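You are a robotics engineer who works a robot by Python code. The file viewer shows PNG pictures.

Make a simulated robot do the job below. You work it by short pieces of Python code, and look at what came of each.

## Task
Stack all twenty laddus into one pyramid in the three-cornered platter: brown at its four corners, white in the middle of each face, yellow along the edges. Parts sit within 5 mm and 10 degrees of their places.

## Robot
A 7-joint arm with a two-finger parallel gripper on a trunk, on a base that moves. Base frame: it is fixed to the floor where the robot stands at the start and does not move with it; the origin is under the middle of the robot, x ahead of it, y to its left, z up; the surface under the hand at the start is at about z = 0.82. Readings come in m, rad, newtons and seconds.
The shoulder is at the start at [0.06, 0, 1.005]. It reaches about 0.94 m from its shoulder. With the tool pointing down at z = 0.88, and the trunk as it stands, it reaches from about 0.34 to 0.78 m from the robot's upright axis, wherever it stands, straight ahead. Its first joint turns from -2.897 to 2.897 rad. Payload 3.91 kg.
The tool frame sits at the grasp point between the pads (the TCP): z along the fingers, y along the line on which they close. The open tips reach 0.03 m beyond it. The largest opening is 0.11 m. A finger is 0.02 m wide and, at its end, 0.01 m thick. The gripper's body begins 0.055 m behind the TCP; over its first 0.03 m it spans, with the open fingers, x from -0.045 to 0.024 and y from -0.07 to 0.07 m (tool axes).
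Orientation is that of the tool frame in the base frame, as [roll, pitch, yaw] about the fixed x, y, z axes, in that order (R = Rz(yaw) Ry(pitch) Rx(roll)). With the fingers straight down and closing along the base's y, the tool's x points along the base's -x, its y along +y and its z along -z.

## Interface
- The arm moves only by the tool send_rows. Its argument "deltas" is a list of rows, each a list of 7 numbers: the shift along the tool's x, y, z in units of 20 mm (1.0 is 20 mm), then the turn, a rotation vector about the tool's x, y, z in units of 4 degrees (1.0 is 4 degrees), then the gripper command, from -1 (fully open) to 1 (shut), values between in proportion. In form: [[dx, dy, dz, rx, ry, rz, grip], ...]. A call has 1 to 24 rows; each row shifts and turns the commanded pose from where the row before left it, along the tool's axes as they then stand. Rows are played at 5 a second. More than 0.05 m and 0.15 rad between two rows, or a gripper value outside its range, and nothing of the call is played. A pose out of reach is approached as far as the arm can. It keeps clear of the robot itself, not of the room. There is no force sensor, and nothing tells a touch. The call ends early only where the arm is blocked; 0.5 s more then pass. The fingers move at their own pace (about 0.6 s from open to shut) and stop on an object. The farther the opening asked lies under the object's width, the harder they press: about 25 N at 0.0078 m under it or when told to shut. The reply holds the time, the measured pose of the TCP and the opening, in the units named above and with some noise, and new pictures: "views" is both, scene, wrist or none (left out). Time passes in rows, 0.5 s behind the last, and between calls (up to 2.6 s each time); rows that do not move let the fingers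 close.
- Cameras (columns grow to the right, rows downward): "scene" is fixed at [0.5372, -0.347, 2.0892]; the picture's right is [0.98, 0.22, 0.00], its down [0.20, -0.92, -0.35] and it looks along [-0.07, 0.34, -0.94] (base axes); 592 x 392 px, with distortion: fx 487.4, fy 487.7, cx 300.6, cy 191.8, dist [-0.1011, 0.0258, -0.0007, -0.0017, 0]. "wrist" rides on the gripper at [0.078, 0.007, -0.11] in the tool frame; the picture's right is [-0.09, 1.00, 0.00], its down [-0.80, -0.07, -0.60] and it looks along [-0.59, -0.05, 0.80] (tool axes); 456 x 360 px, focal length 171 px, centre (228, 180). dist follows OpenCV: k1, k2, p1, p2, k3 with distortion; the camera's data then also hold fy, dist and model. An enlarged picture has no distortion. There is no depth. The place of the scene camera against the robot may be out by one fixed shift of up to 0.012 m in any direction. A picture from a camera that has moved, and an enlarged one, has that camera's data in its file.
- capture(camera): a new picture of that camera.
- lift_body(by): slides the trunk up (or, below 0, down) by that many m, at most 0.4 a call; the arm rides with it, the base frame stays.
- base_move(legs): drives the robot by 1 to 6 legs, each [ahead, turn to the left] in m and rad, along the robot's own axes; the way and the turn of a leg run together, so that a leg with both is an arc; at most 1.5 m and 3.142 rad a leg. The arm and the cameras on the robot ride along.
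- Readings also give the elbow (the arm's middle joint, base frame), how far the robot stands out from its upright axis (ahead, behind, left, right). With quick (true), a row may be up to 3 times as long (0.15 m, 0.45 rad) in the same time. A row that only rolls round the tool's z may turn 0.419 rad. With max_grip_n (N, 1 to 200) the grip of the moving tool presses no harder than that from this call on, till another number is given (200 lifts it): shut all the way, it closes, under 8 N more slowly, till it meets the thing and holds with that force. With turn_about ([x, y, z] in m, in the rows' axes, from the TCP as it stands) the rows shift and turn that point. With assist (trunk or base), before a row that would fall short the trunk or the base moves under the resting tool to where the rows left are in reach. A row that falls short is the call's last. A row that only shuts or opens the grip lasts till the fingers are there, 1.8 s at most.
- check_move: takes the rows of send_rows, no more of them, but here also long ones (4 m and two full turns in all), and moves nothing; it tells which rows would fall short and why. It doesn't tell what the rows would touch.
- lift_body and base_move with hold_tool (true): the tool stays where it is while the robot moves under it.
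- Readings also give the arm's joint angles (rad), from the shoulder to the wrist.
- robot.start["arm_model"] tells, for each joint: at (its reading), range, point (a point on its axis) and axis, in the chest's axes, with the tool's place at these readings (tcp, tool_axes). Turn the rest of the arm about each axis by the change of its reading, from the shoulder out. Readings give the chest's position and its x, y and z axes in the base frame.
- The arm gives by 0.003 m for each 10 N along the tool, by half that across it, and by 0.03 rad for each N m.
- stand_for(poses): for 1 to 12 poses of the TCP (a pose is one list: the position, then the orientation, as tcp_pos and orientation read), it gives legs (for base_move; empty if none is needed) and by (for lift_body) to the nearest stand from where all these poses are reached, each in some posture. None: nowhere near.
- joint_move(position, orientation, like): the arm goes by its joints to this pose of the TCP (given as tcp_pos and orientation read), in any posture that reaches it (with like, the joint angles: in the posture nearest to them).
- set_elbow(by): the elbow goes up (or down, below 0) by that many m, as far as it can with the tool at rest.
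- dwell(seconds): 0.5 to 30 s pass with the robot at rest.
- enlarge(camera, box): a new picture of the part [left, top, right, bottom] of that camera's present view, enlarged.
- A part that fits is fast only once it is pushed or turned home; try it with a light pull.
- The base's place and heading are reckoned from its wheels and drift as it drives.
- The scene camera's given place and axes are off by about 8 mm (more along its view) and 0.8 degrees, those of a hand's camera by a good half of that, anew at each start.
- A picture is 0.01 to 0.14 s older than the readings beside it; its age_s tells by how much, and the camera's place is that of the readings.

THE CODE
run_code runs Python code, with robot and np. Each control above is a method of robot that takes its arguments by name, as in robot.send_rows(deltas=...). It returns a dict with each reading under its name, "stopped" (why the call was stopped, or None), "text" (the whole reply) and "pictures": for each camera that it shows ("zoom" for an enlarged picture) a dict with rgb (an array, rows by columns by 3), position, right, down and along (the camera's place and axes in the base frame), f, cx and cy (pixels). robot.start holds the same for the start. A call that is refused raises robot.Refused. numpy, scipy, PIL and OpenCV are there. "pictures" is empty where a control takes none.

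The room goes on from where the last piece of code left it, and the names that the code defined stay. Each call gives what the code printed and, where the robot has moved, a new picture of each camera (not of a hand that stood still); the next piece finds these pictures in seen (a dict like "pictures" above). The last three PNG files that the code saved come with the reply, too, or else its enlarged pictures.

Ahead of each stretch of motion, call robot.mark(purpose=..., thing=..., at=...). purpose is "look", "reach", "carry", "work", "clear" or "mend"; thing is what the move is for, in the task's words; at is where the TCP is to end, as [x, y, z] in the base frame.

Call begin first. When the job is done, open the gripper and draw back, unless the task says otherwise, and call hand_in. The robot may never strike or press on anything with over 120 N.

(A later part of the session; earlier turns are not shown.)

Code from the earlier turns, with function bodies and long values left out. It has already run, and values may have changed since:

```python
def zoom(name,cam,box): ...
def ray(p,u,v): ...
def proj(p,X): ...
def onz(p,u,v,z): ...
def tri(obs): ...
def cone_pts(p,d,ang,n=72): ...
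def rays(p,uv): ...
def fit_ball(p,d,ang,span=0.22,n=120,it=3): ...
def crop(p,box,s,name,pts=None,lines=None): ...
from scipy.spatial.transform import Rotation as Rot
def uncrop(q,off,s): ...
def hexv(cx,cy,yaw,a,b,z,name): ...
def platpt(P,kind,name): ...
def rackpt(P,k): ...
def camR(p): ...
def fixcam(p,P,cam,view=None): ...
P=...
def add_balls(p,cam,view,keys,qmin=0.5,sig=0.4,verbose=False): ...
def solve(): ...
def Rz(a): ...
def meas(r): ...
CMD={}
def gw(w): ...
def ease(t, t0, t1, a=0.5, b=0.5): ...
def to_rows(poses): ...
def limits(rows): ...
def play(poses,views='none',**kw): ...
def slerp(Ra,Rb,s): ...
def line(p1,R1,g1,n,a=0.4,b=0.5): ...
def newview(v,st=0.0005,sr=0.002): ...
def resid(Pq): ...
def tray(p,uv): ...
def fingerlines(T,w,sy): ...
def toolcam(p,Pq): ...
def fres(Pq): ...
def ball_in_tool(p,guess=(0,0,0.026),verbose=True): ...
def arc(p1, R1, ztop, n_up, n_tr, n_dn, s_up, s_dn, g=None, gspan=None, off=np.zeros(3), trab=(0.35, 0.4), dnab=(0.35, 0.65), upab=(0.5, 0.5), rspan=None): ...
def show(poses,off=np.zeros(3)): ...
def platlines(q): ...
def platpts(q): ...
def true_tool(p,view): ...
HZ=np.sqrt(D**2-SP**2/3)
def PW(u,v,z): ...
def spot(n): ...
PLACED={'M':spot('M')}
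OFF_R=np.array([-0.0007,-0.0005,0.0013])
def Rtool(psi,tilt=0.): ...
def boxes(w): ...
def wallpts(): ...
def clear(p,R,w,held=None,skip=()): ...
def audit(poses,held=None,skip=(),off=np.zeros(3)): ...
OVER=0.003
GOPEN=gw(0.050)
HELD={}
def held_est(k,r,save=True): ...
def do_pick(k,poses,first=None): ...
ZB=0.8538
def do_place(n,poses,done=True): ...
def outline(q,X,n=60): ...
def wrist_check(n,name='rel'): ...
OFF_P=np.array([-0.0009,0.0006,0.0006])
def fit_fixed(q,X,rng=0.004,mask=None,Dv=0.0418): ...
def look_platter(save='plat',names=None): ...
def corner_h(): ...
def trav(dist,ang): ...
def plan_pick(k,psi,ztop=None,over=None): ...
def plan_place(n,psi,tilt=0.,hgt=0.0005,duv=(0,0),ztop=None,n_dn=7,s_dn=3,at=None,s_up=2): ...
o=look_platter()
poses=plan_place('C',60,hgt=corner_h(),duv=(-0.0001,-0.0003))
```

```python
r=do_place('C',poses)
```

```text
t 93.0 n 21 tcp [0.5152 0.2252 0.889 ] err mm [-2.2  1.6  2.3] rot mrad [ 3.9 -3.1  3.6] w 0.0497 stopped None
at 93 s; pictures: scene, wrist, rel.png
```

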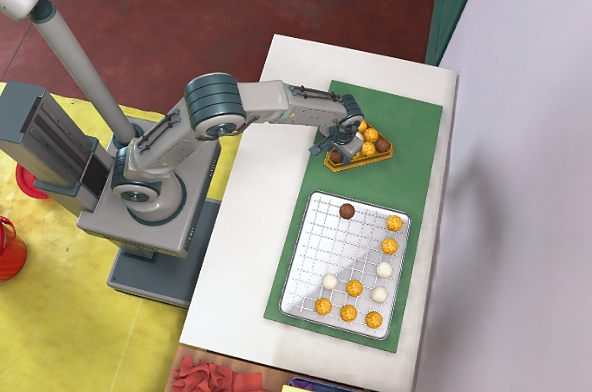

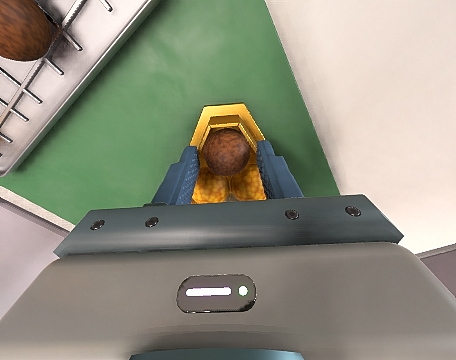

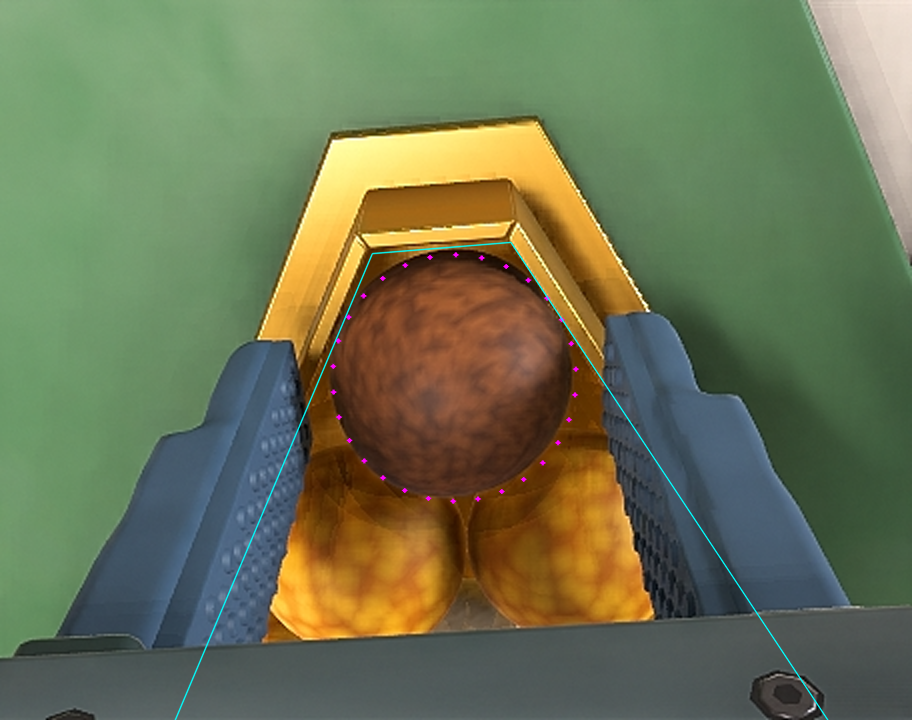

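```python
OVER=0.0045
def fetch(k,psi,names=None):
    poses=plan_pick(k,psi); audit(poses[:-1],off=OFF_P); c=robot.check_move(deltas=to_rows(poses))['text']; print(c)
    assert 'every row' in c and len(poses)<=24
    r=do_pick(k,poses); o=look_platter(names=names); PLACED.update(o); return r
def prep(n,psi,**kw):
    poses=plan_place(n,psi,hgt=kw.pop('hgt',0.0012),**kw); audit(poses,HELD['H'],off=OFF_P); print(robot.check_move(deltas=to_rows(poses))['text']); return poses
r=fetch((1,3),0)
poses=prep('W1',0)
```

```text
fing-ball  4.4  8.2   23   35   36   42   35   37   44   47   34   34   33   16  3.9  2.8  2.8  2.8
 fing-wall  3.1   13   35   50   54   54   66   99   99   99   99   99   99   99   99   99   99   99
fing-floor   26   36   57   73   76   76   76   76   76   76   76   76   71   49   28   18   16   16
rows 18 limits [0.046 0.125]
every row is in reach
t 97.7 n 19 tcp [ 0.5657 -0.116   0.8784] err mm [-1.3  0.7  0.2] rot mrad [ 1.6 -0.   3.6] w 0.0411 stopped None
held: prior [ 0.4 -0.1 24.9] seen [ 1.2 -0.1 23.9] est [ 0.7  0.  24.9]
M [ 0.3 -0.3] s 7.1 | R1 [-0.3 -0.5] s 5.7 | R6 [-0.3 -0.3] s 6.2 | R5 [-0.8  0.2] s 6.1 | R4 [0.1 0.3] s 5.9 | R3 [ 0.2 -0.5] s 6.0 | R2 [0.1 0. ] s 6.1 | B [ 0.7 -0.1] s 6.2 | A [-0.5  0.3] s 5.7 | C [-0.4 -0.3] s 6.3 | 
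 fing-ball   11   16   34   57   70   77   53   50   51   55   50   49   48   38   27   18   12  9.7  9.3  9.3  9.5
 fing-wall   99   99   99   99   99   99   99   99   88   69   68   68   68   63   52   44   40   38   37   37   37
fing-floor   18   33   64   86   91   91   91   91   91   91   91   91   89   80   69   60   54   51   51   51   51
 held-ball   23   25   39   55   63   80   51   37   37   55   38   36   33   27   17  8.4  3.4  1.3  1.0  1.0  1.0
 held-wall   99   99   99   99   99   99   99   99   93   64   52   53   59   50   40   33   29   27   27   27   27
rows 21 limits [0.046 0.   ]
every row is in reach
at 98 s; pictures: scene, wrist, held.png, plat.png
```

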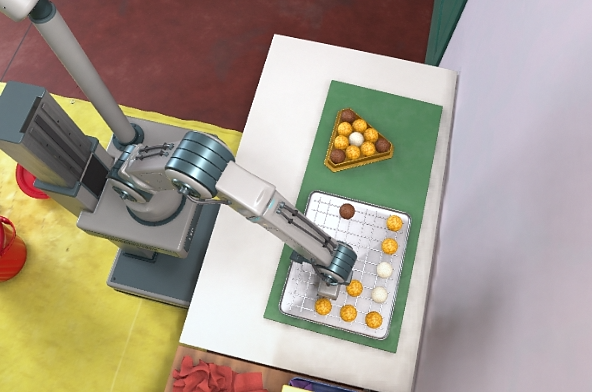

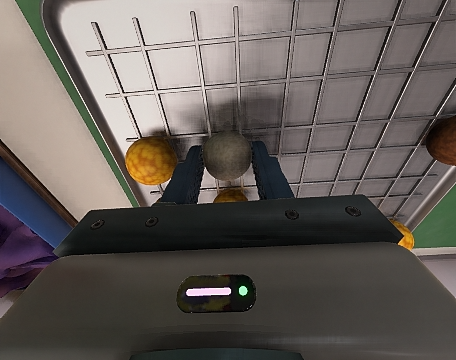

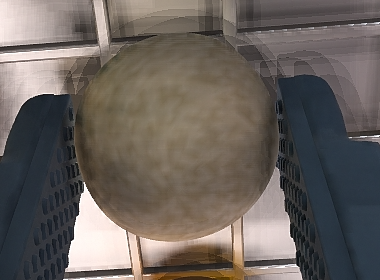

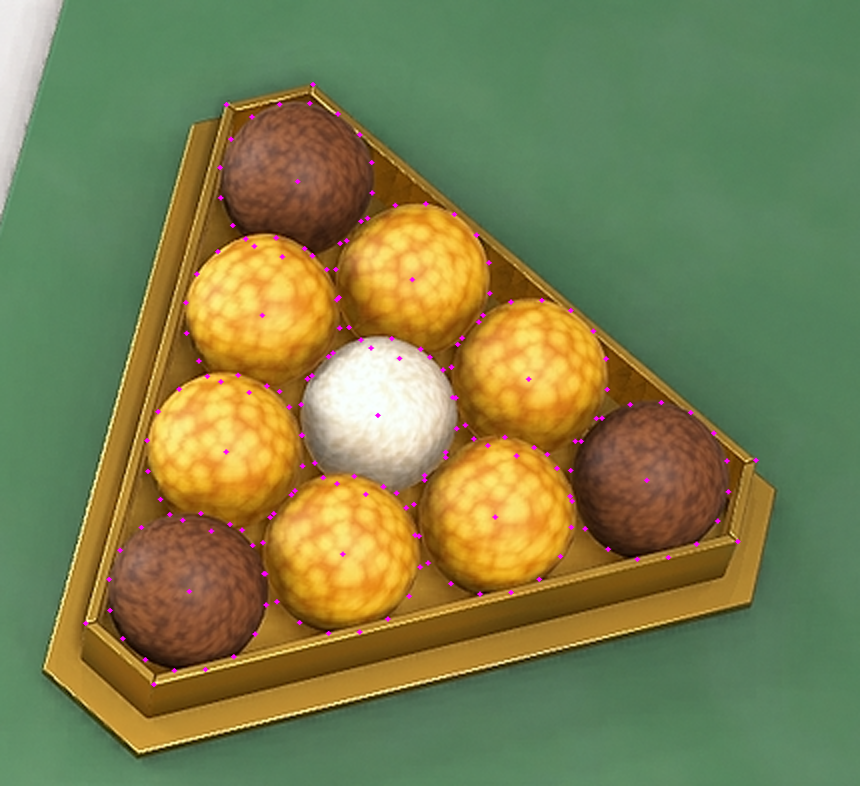

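```python
r=do_place('W1',poses)
```

```text
t 102.2 n 21 tcp [0.5328 0.2884 0.9147] err mm [-0.2  0.1  1.2] rot mrad [1.6 2.  3.6] w 0.05 stopped None
at 102 s; pictures: scene, wrist, rel.png
```

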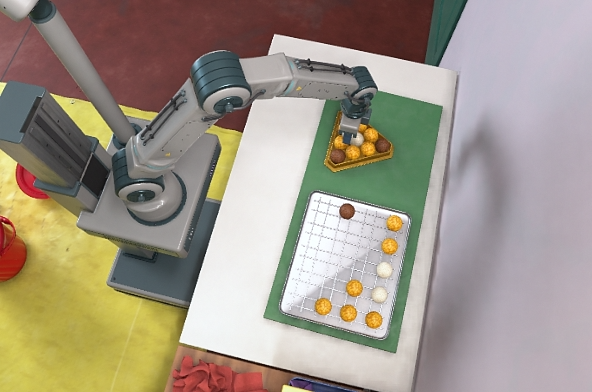

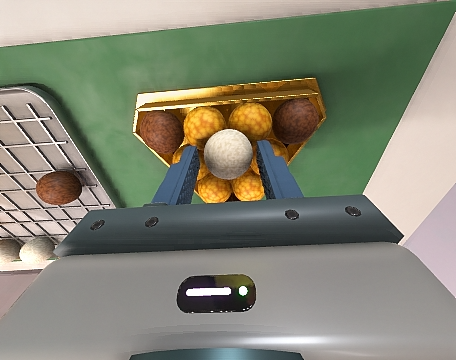

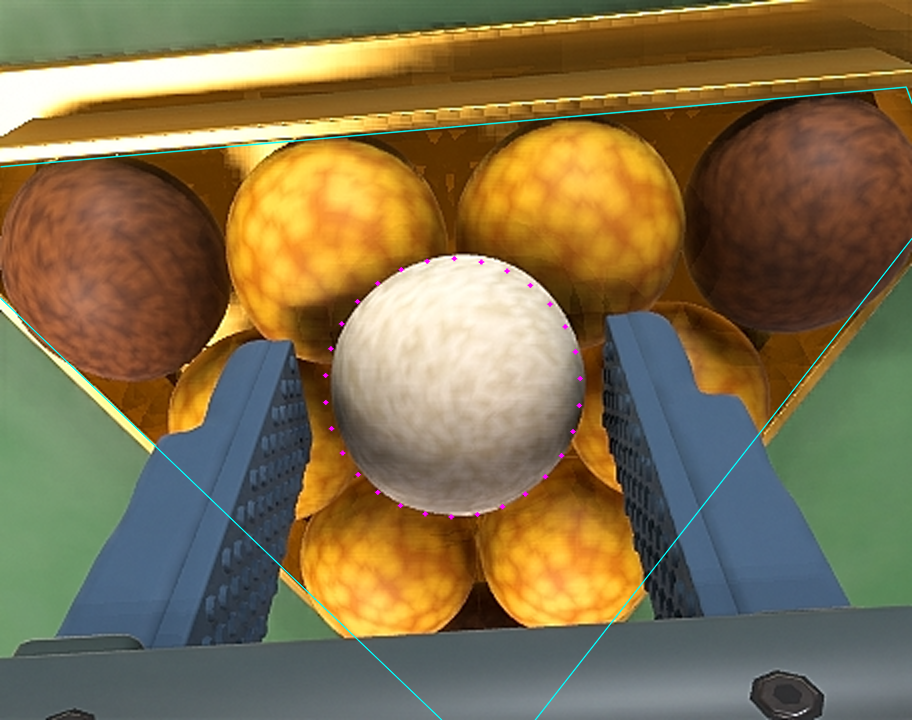

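```python
r=fetch((3,2),0,names=['W1','A','B','C','R5','R6'])
poses=prep('W2',0)
```

```text
fing-ball  3.9  5.3   18   30   30   34   59   69   69   74   69   60   45   24  8.3  2.9  2.8  2.8  2.8
 fing-wall   39   47   68   84   83   83   83   90   99   99   99   99   99   99   99   99   99   99   99
fing-floor   53   63   86   99   99   99   99   99   99   99   99   99   85   60   38   23   17   16   16
rows 19 limits [0.046 0.   ]
every row is in reach
t 107.0 n 20 tcp [ 0.6964 -0.0567  0.8786] err mm [-0.7 -0.1  0.4] rot mrad [ 3.6 -0.1  3.6] w 0.0409 stopped None
held: prior [ 0.7  0.3 25. ] seen [ 0.2 -0.  24.6] est [ 0.2  0.  24.8]
W1 [-0.7 -0. ] s 7.6 | A [-0.5  0.4] s 5.9 | B [ 0.7 -0.1] s 6.2 | C [-0.4 -0.3] s 6.3 | R5 [-0.8  0.2] s 6.0 | R6 [-0.4 -0.3] s 6.0 | 
 fing-ball  9.5   16   38   57   63   66   68   75   80   72   55   45   38   25   14  7.9  6.7  6.7  6.7  6.7  6.9
 fing-wall   99   99   99   99   99   99   99   99   99   84   84   84   82   69   53   40   32   29   28   28   28
fing-floor   19   38   70   95   99   99   99   99   99   99   99   99   99   91   76   63   55   52   51   51   51
 held-ball   21   25   41   55   53   51   59   63   78   72   52   34   27   18  8.4  3.1  1.4  1.1  0.7  0.7  0.7
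 held-wall   99   99   99   99   99   99   99   99   99   77   68   69   74   61   46   36   29   27   27   27   27
rows 21 limits [0.047 0.   ]
every row is in reach
at 107 s; pictures: scene, wrist, held.png, plat.png
```

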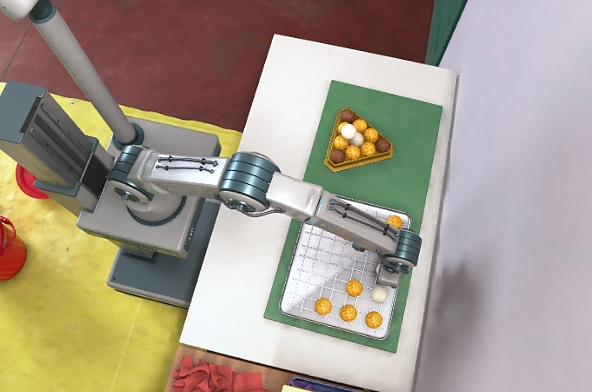

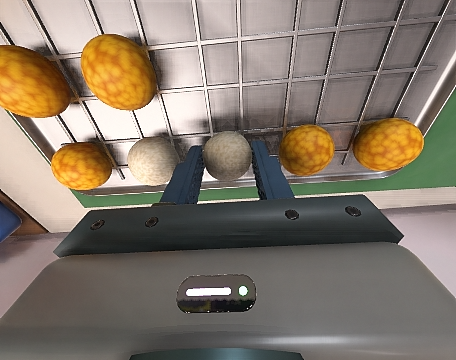

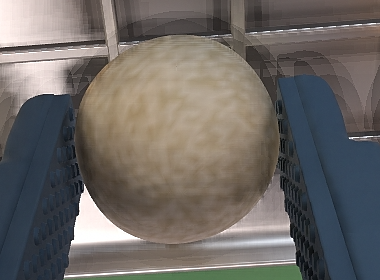

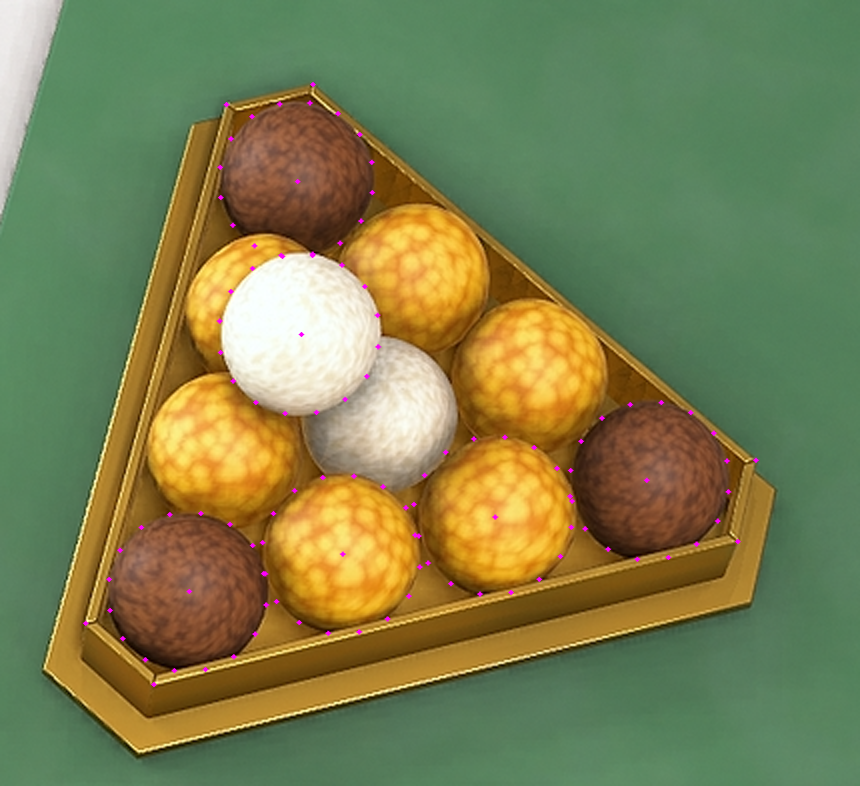

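```python
r=do_place('W2',poses)
```

```text
t 111.5 n 21 tcp [0.5684 0.3101 0.9144] err mm [-1.6  1.6  1. ] rot mrad [1.6 2.  3.6] w 0.0498 stopped None
at 112 s; pictures: scene, wrist, rel.png
```

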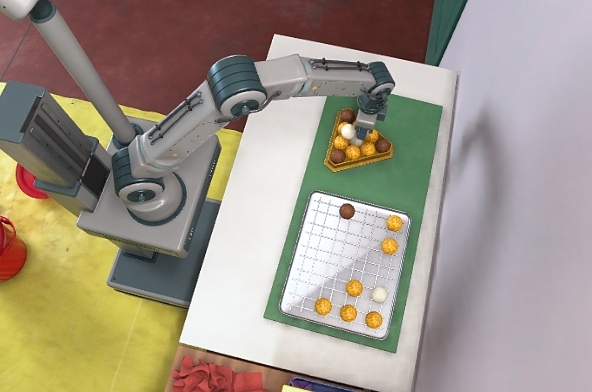

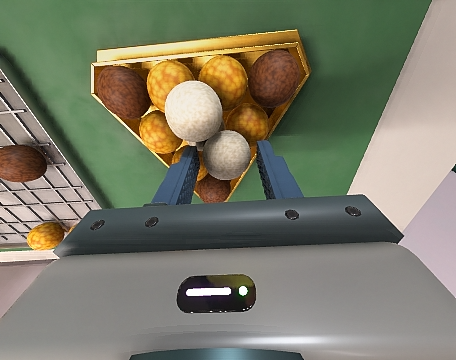

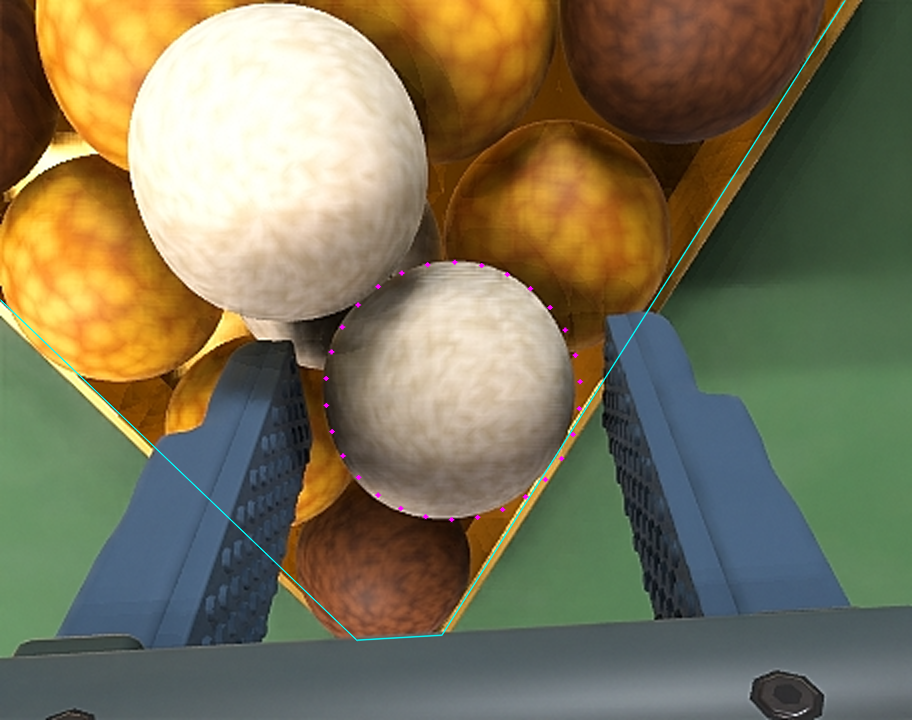

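```python
r=fetch((3,3),-60,names=['W1','W2','A','B','C','R5','R6'])
poses=prep('W3',-60)
```

```text
fing-ball  3.9  5.3   18   30   30   36   66   72   69   67   64   64   65   47   25  8.9  3.7  3.6  3.6  3.6
 fing-wall   30   41   63   80   83   83   83   94   99   99   99   99   99   99   99   99   99   99   99   99
fing-floor   53   63   86   99   99   99   99   99   99   99   99   99   99   85   60   38   23   17   16   16
rows 20 limits [0.047 0.107]
every row is in reach
t 116.8 n 21 tcp [ 0.6947 -0.1211  0.8803] err mm [-0.4 -0.5  2.1] rot mrad [ 5.8 -4.4  0.8] w 0.041 stopped None
held: prior [ 0.8 -0.5 25.9] seen [ 0.5  0.  25.8] est [ 0.5  0.  25.8]
W1 [-0.6  0.3] s 7.7 | W2 [-0.1  0.5] s 7.4 | A [-0.5  0.4] s 5.9 | B [ 0.7 -0.1] s 6.3 | C [-0.4 -0.3] s 6.3 | R5 [-1.   0.3] s 5.7 | R6 [-0.5 -0.2] s 5.9 | 
 fing-ball   11   16   39   59   69   67   66   71   68   70   84   65   44   27   14  8.3  6.8  6.8  6.8  6.8  7.0
 fing-wall   99   99   99   99   99   99   99   99   99   99   91   85   83   73   59   48   41   38   37   37   37
fing-floor   19   38   71   95   99   99   99   99   99   99   99   99   99   92   77   64   56   52   52   52   52
 held-ball   22   25   41   58   66   62   59   65   64   67   71   54   34   19  8.3  3.0  1.3  0.9  0.4  0.4  0.4
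 held-wall   99   99   99   99   99   99   99   99   99   99   78   68   67   59   46   36   29   27   27   27   27
rows 21 limits [0.046 0.   ]
every row is in reach
at 117 s; pictures: scene, wrist, held.png, plat.png
```

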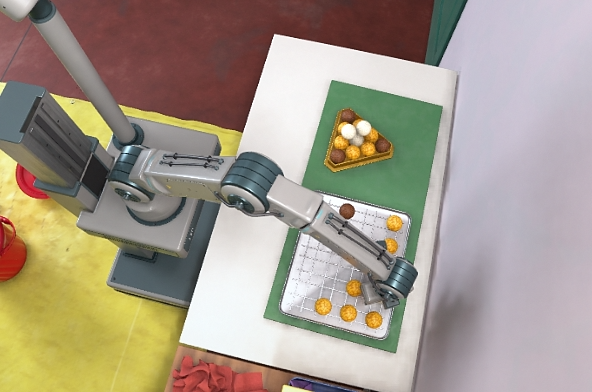

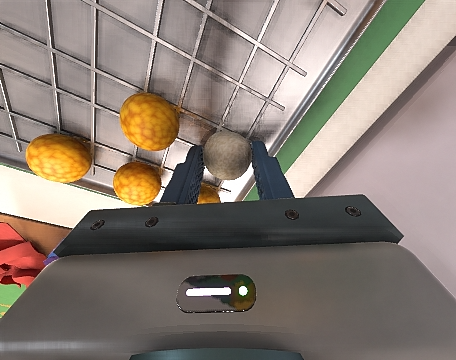

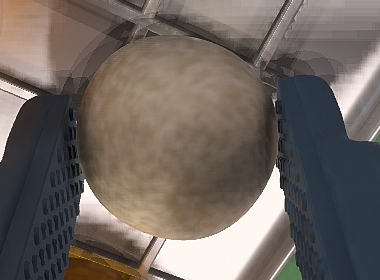

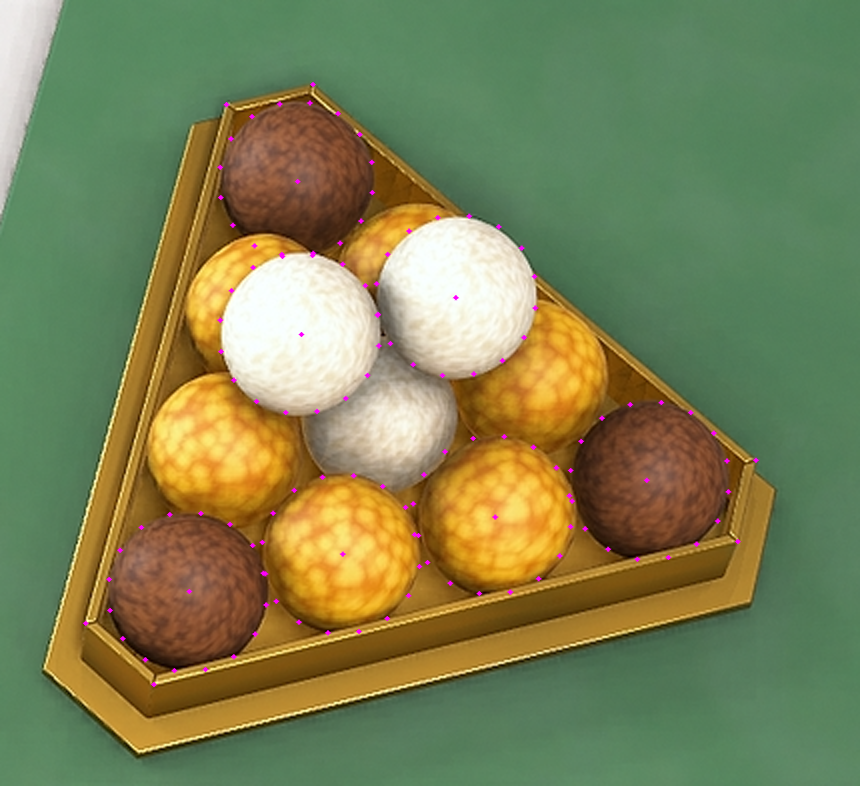

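```python
poses=plan_place('W3',-60,hgt=0.0013,duv=(0.0001,-0.0004)); r=do_place('W3',poses)
```

```text
t 121.2 n 21 tcp [0.569  0.2651 0.9134] err mm [ 0.2  0.  -1.1] rot mrad [ 0.8 -3.6 -0.2] w 0.0499 stopped None
at 121 s; pictures: scene, wrist, rel.png
```

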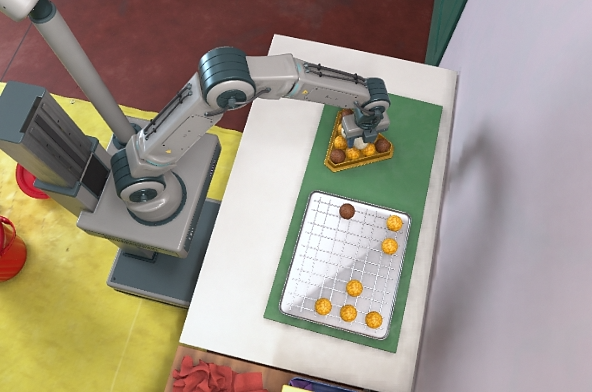

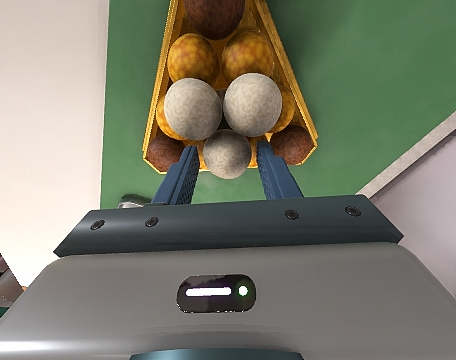

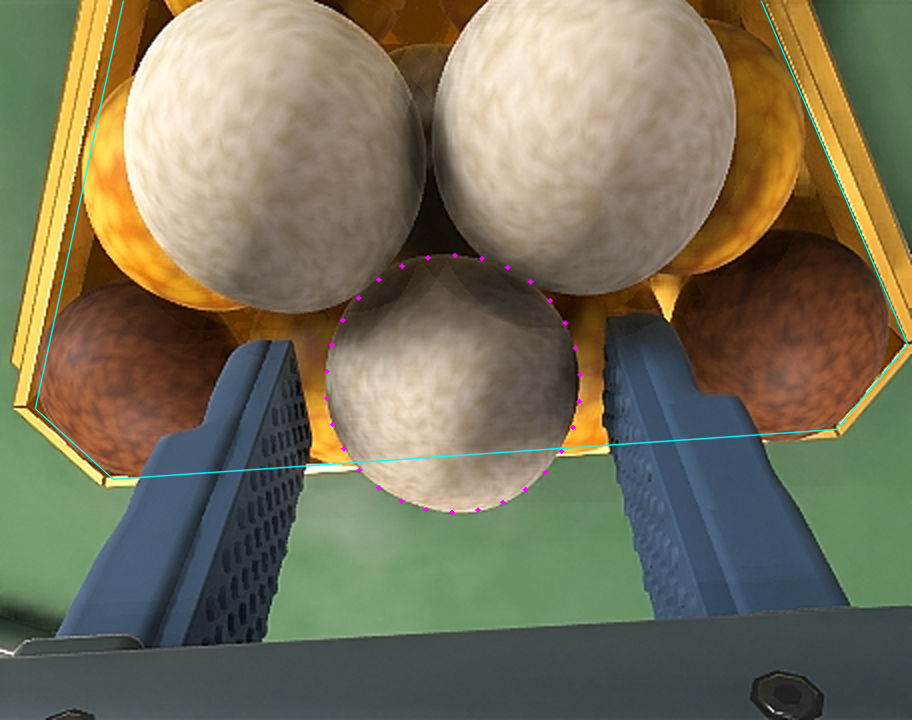

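```python
r=fetch((2,3),-60,names=['W1','W2','W3','A','B','C'])
poses=prep('YA',-60,duv=(-0.0002,0.0004),hgt=0.0014)
```

```text
fing-ball  3.8  5.5   19   32   34   47   71   64   64   77   78   65   47   25  8.9  3.7  3.6  3.6  3.6
 fing-wall   39   47   67   81   83   83   96   99   99   99   99   99   99   99   99   99   99   99   99
fing-floor   54   64   86   99   99   99   99   99   99   99   99   99   85   60   38   23   17   16   16
rows 19 limits [0.046 0.   ]
every row is in reach
t 126.2 n 20 tcp [ 0.6318 -0.1198  0.8791] err mm [ 0.8 -1.1  0.9] rot mrad [ 2.9  0.9 -0.2] w 0.0408 stopped None
held: prior [ 1.4 -0.8 25.3] seen [ 1.9  0.1 25. ] est [ 1.7  0.  25.3]
W1 [-0.6  0.4] s 7.3 | W2 [-0.2  0.7] s 7.1 | W3 [ 0.7 -0.5] s 7.7 | A [-0.5  0.4] s 5.9 | B [ 0.7 -0.1] s 6.3 | C [-0.4 -0.3] s 6.4 | 
 fing-ball   26   28   48   70   92   85   81   65   65   71   46   31   31   29   22   12  5.4  3.9  3.9  3.9  3.9  4.1
 fing-wall   99   99   99   99   99   99   99   99   99   98   84   84   85   82   69   54   41   33   30   29   29   29
fing-floor   19   38   71   95   99   99   99   99   99   99   99   99   99   99   92   76   64   56   52   52   52   52
 held-ball   25   28   45   66   88   89   66   50   50   63   42   20   15   15   16  7.8  2.4  0.7  0.4  0.3  0.3  0.3
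 held-wall   99   99   99   99   99   99   99   99   99   86   69   68   76   73   60   46   36   29   27   26   26   26
rows 22 limits [0.046 0.   ]
every row is in reach
at 126 s; pictures: scene, wrist, held.png, plat.png
```

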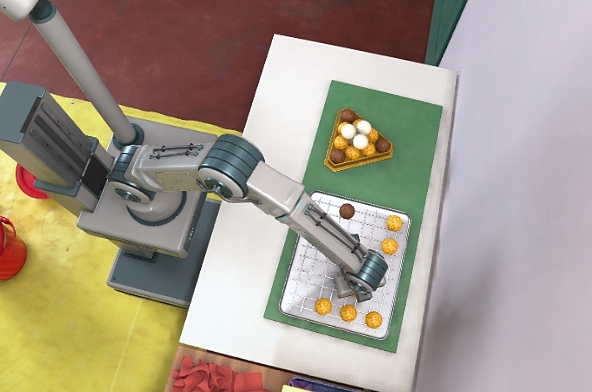

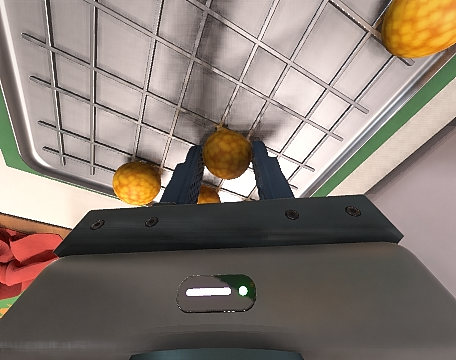

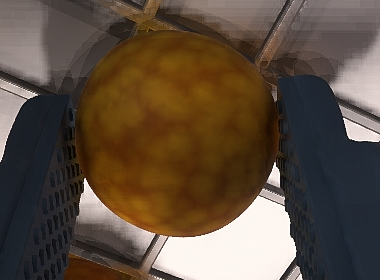

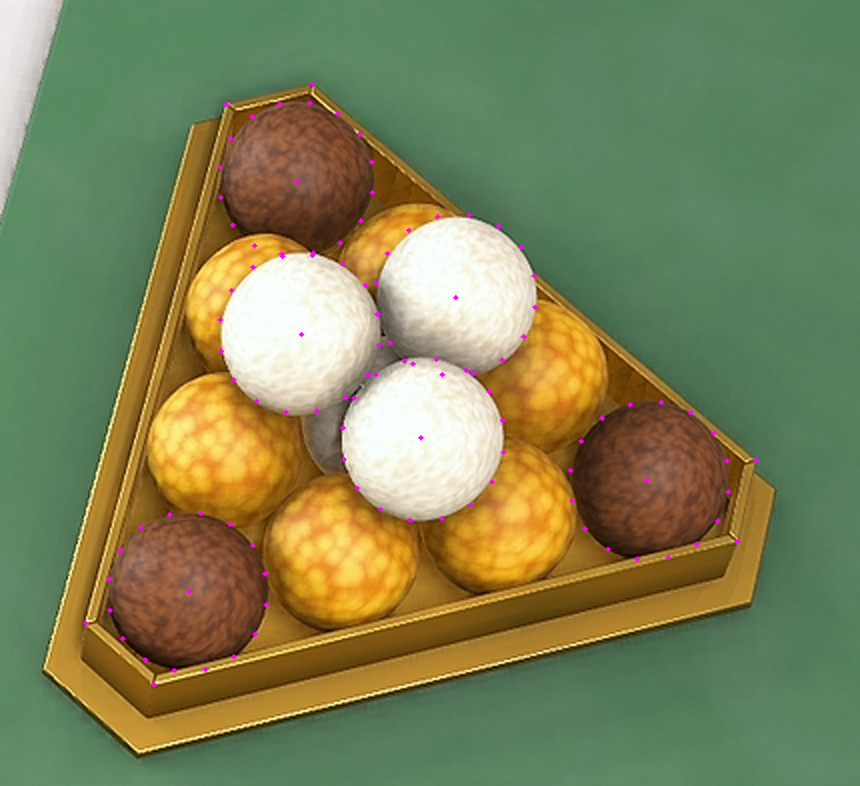

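```python
poses=plan_place('YA',-60,duv=(-0.0003,0.0005),hgt=0.0015,ztop=ZB+HZ+0.060); print(len(poses)); r=do_place('YA',poses)
```

```text
22
t 130.9 n 22 tcp [0.5313 0.3289 0.9142] err mm [-2.8 -1.  -0. ] rot mrad [ 1.9  2.8 -0.2] w 0.05 stopped None
at 131 s; pictures: scene, wrist, rel.png
```

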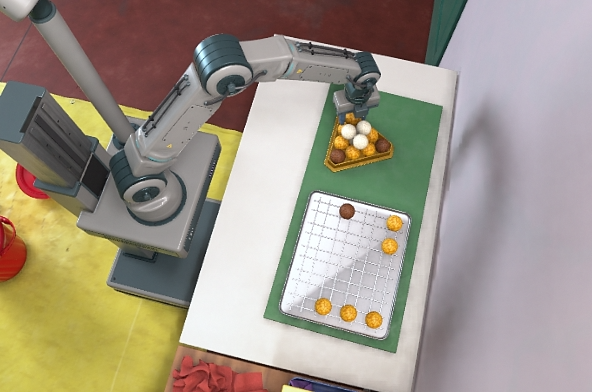

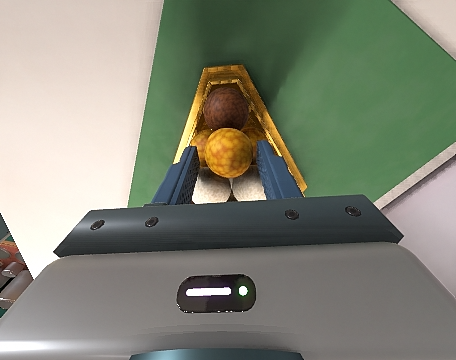

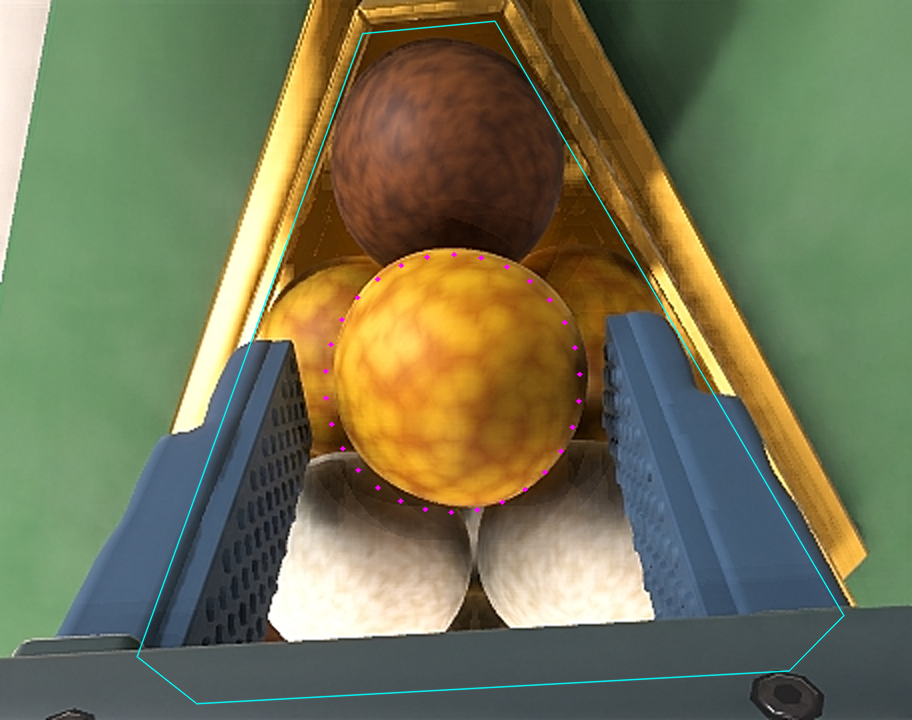

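```python
r=fetch((3,4),0,names=['W1','W2','W3','YA','B','C'])
poses=prep('YB',0,duv=(0.0005,0),hgt=0.0015)
```

```text
fing-ball  3.9  5.5   19   30   30   30   32   54   64   64   76   70   70   74   60   44   24  8.3  2.9  2.8  2.8  2.8
 fing-wall   31   41   63   80   83   83   83   85   99   99   99   99   99   99   99   99   99   99   99   99   99   99
fing-floor   53   64   86   99   99   99   99   99   99   99   99   99   99   99   99   85   60   38   23   17   16   16
rows 22 limits [0.047 0.093]
every row is in reach
t 136.5 n 23 tcp [ 0.6943 -0.1854  0.8793] err mm [ 1.2 -0.7  1.1] rot mrad [3.6 1.9 1.6] w 0.0408 stopped None
held: prior [ 1.6  0.6 25.4] seen [ 0.9 -0.1 24.9] est [ 0.8  0.  25.1]
W1 [-0.7  0.2] s 7.3 | W2 [0.2 0.4] s 7.0 | W3 [ 0.7 -0.6] s 7.7 | YA [-0.  1.] s 6.7 | B [ 0.7 -0.1] s 6.3 | C [-0.4 -0.3] s 6.4 | 
 fing-ball   36   39   54   71   76   78   73   68   71   74   78   75   48   42   37   25   14  7.8  6.4  6.4  6.4  6.4  6.6
 fing-wall   99   99   99   99   99   99   99   99   99   99   99   95   84   84   81   69   54   41   33   29   29   29   29
fing-floor   19   38   71   95   99   99   99   99   99   99   99   99   99   99   99   92   76   64   56   52   52   52   52
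 held-ball   21   25   41   58   67   76   73   58   57   64   69   82   48   31   25   17  8.0  2.7  0.9  0.6  0.6  0.6  0.6
 held-wall   99   99   99   99   99   99   99   99   99   99   99   95   73   68   67   59   46   36   29   27   27   27   27
rows 23 limits [0.046 0.   ]
every row is in reach
at 136 s; pictures: scene, wrist, held.png, plat.png
```

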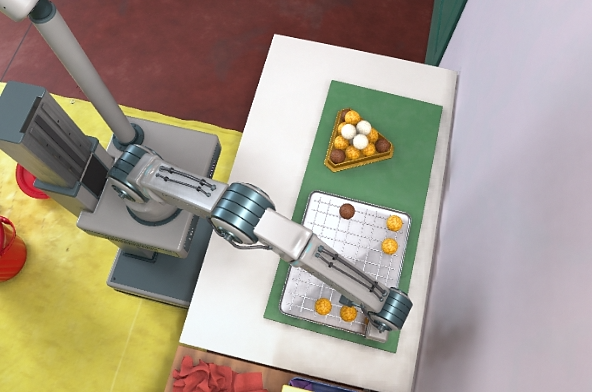

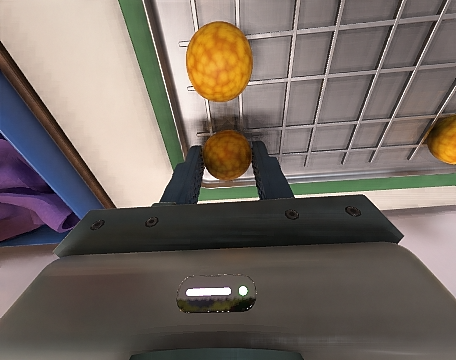

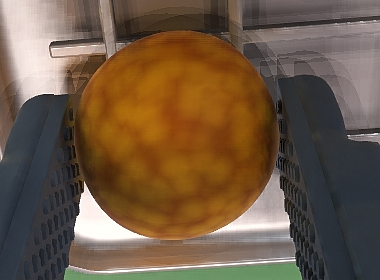

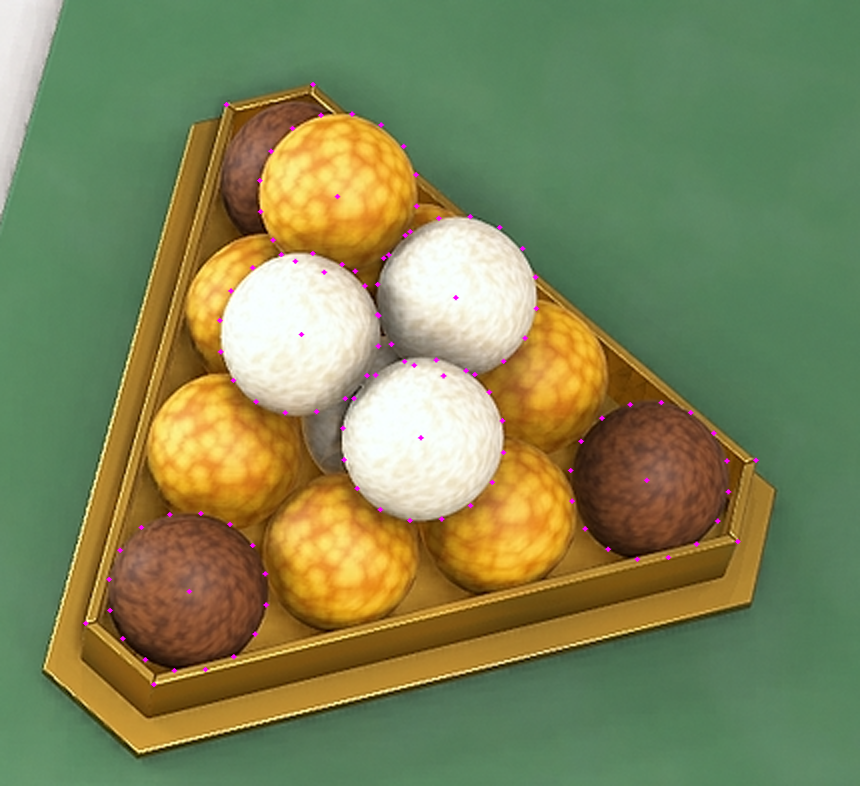

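```python
poses=plan_place('YB',0,duv=(0.0007,0),hgt=0.0015); r=do_place('YB',poses)
```

```text
t 141.3 n 23 tcp [0.6051 0.2867 0.9142] err mm [-2.5  0.7  0.2] rot mrad [3.6 1.9 1.6] w 0.0499 stopped None
at 141 s; pictures: scene, wrist, rel.png
```

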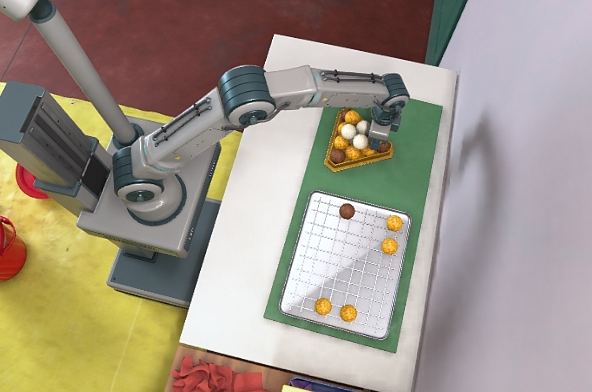

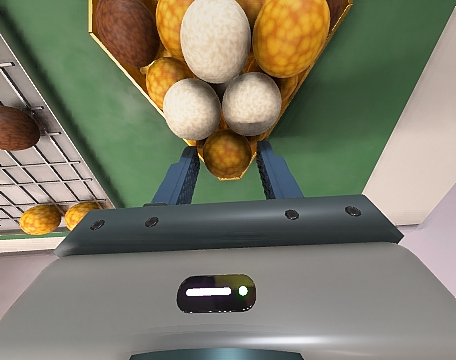

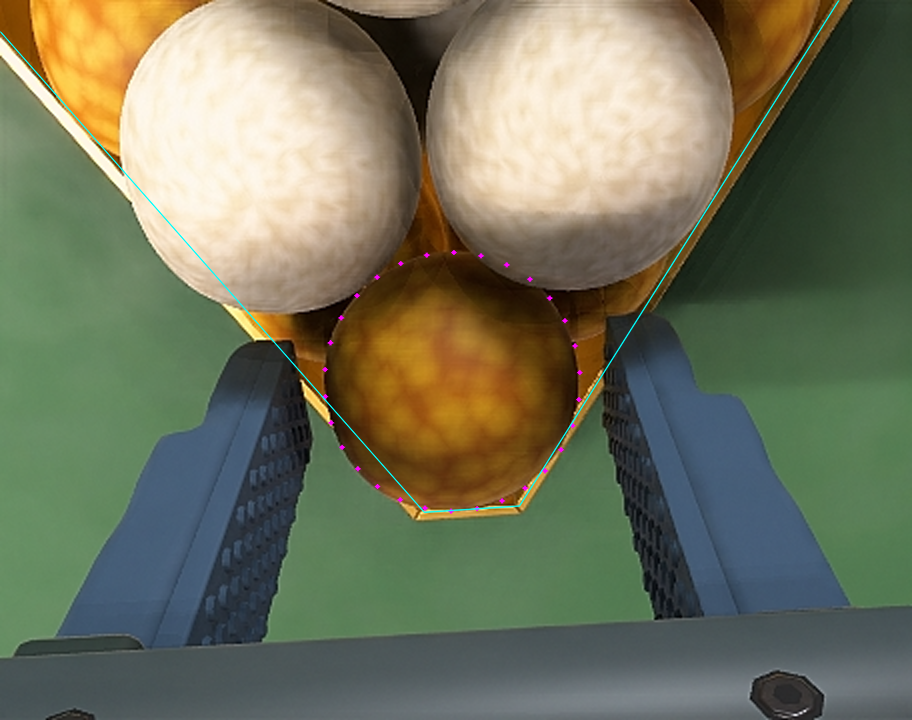

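```python
r=fetch((2,4),60,names=['W1','W2','W3','YA','YB','C'])
poses=prep('YC',60,duv=(-0.0003,-0.0006),hgt=0.0015)
```

```text
fing-ball  3.9  5.4   18   30   30   33   49   74   68   66   76   95   73   62   46   25  8.5  3.3  3.2  3.2  3.2
 fing-wall   30   41   63   80   83   83   84   99   99   99   99   99   99   99   99   99   99   99   99   99   99
fing-floor   53   64   86   99   99   99   99   99   99   99   99   99   99   99   85   60   38   23   17   16   16
rows 21 limits [0.047 0.1  ]
every row is in reach
t 146.6 n 22 tcp [ 0.628  -0.1827  0.8811] err mm [-1.1  0.   2.9] rot mrad [ 2.9 -1.1 -0.4] w 0.0409 stopped None
held: prior [ 0.   0.5 26.3] seen [-0.4  0.1 25.5] est [-0.6  0.  26. ]
W1 [-0.7  0.2] s 7.3 | W2 [0.2 0.3] s 7.0 | W3 [ 0.8 -0.4] s 7.7 | YA [-0.  1.] s 6.7 | YB [0.5 0.3] s 6.6 | C [-0.4 -0.3] s 6.4 | 
 fing-ball   12   16   39   61   73   87   99   83   68   66   66   71   56   41   27   15  8.5  7.0  6.9  6.9  6.9  7.1
 fing-wall   99   99   99   99   99   99   99   99   99   99   98   85   85   82   70   55   42   34   30   30   30   30
fing-floor   19   38   71   96   99   99   99   99   99   99   99   99   99   99   93   77   65   56   53   52   52   52
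 held-ball   22   25   42   59   67   76   98   81   56   49   52   67   43   30   19  8.6  3.3  1.6  1.3  1.1  1.1  1.1
 held-wall   99   99   99   99   99   99   99   99   99   99   98   75   68   67   59   46   36   29   27   26   26   26
rows 22 limits [0.047 0.   ]
every row is in reach
at 147 s; pictures: scene, wrist, held.png, plat.png
```

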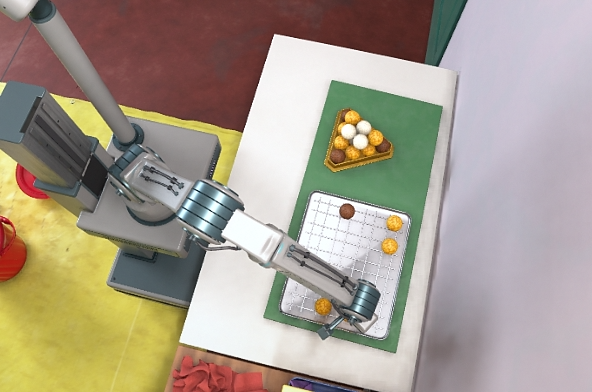

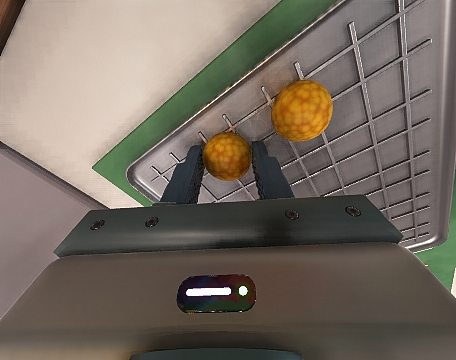

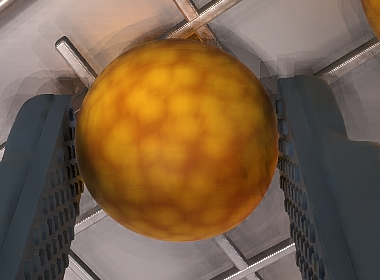

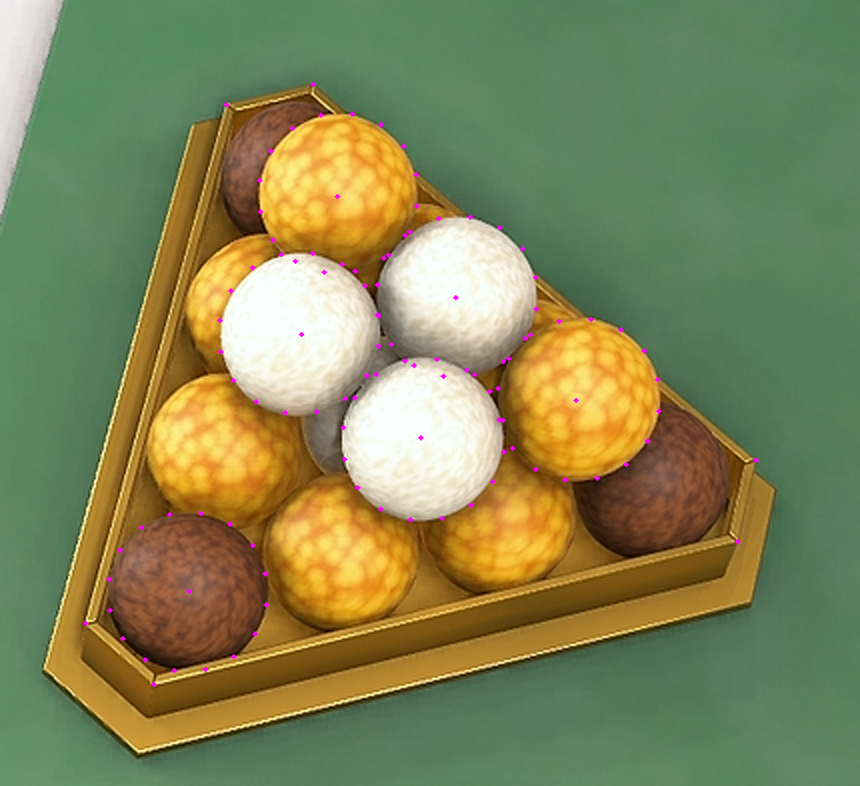

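```python
r=do_place('YC',poses)
```

```text
t 151.3 n 22 tcp [0.527  0.2426 0.9152] err mm [-3.4 -2.   0.3] rot mrad [ 3.9  0.6 -0.4] w 0.0495 stopped None
at 151 s; pictures: scene, wrist, rel.png
```

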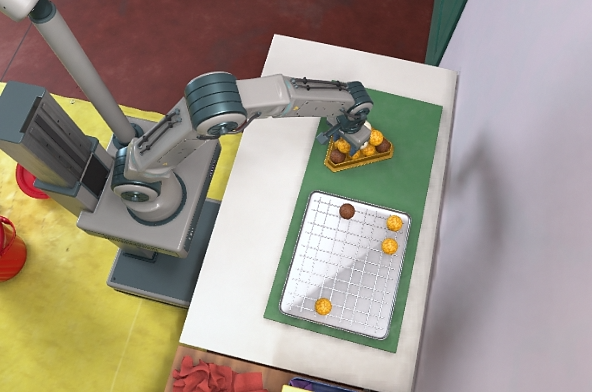

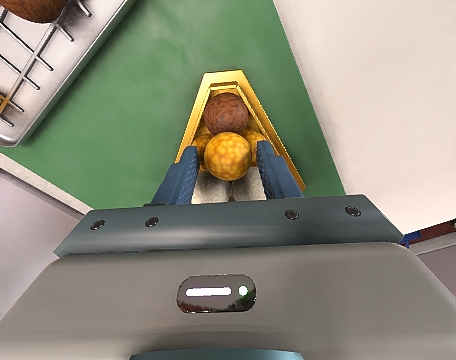

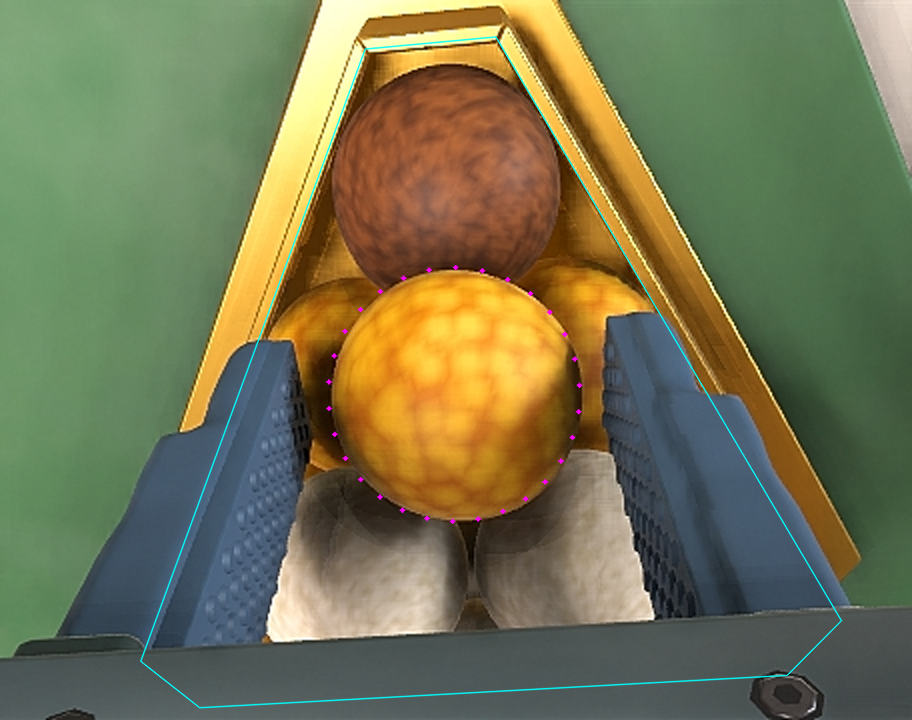

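```python
r=fetch((1,4),60,names=['W1','W2','W3','YA','YB','YC','C'])
poses=prep('TA',60,hgt=0.0015,duv=(0,0.0003)); show(poses,HELD['H'])
```

```text
fing-ball  3.9  5.6   19   31   32   40   66   64   67   82   99   76   62   46   25  8.5  3.3  3.2  3.2  3.2
 fing-wall   31   42   63   80   83   83   85   99   99   99   99   99   99   99   99   99   99   99   99   99
fing-floor   54   64   86   99   99   99   99   99   99   99   99   99   99   85   60   38   23   17   16   16
rows 20 limits [0.046 0.   ]
every row is in reach
t 156.4 n 21 tcp [ 0.5633 -0.1818  0.8789] err mm [-1.7 -1.   0.7] rot mrad [ 4.8 -3.7 -3.4] w 0.041 stopped None
held: prior [-0.6  0.5 25.2] seen [-0.7  0.1 25. ] est [-0.7  0.  25.1]
W1 [-0.6  0.5] s 6.8 | W2 [0.2 0.4] s 7.0 | W3 [ 0.8 -0.5] s 7.4 | YA [-0.  1.] s 6.7 | YB [0.5 0.3] s 6.6 | YC [-0.5 -0.3] s 7.2 | C [-0.6 -0.5] s 6.0 | 
 fing-ball   99   99   99   99   99   99   99   99   88   84   84   58   50   50   48   39   28   19   13   10  9.9  9.9   10
 fing-wall   99   99   99   99   99   99   99   99   99   99   99   99   99   99   99   93   82   73   67   65   65   65   64
fing-floor   18   34   67   98   99   99   99   99   99   99   99   99   99   99   99   99   99   95   89   86   86   86   86
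 held-ball   99   99   99   99   99   99   99   91   72   69   75   55   37   36   33   27   17  8.8  3.7  1.6  1.3  1.3  1.3
 held-wall   99   99   99   99   99   99   99   99   99   99   99   90   87   90   95   86   76   68   63   61   61   61   61
rows 23 limits [0.047 0.   ]
every row is in reach
23 [0.047 0.   ]
[[ 565  565  565  565  564  562  560  558  556  554  552  550  548  547
   546  545  545  545  545  545  545  545  545]
 [-180 -180 -178 -165 -135  -92  -45    1   48   94  141  187  233  272
   297  308  310  310  310  310  310  310  310]
 [ 861  893  927  951  961  963  963  963  963  963  963  963  963  963
   961  952  941  932  926  923  923  923  923]]
at 156 s; pictures: scene, wrist, held.png, plat.png
```

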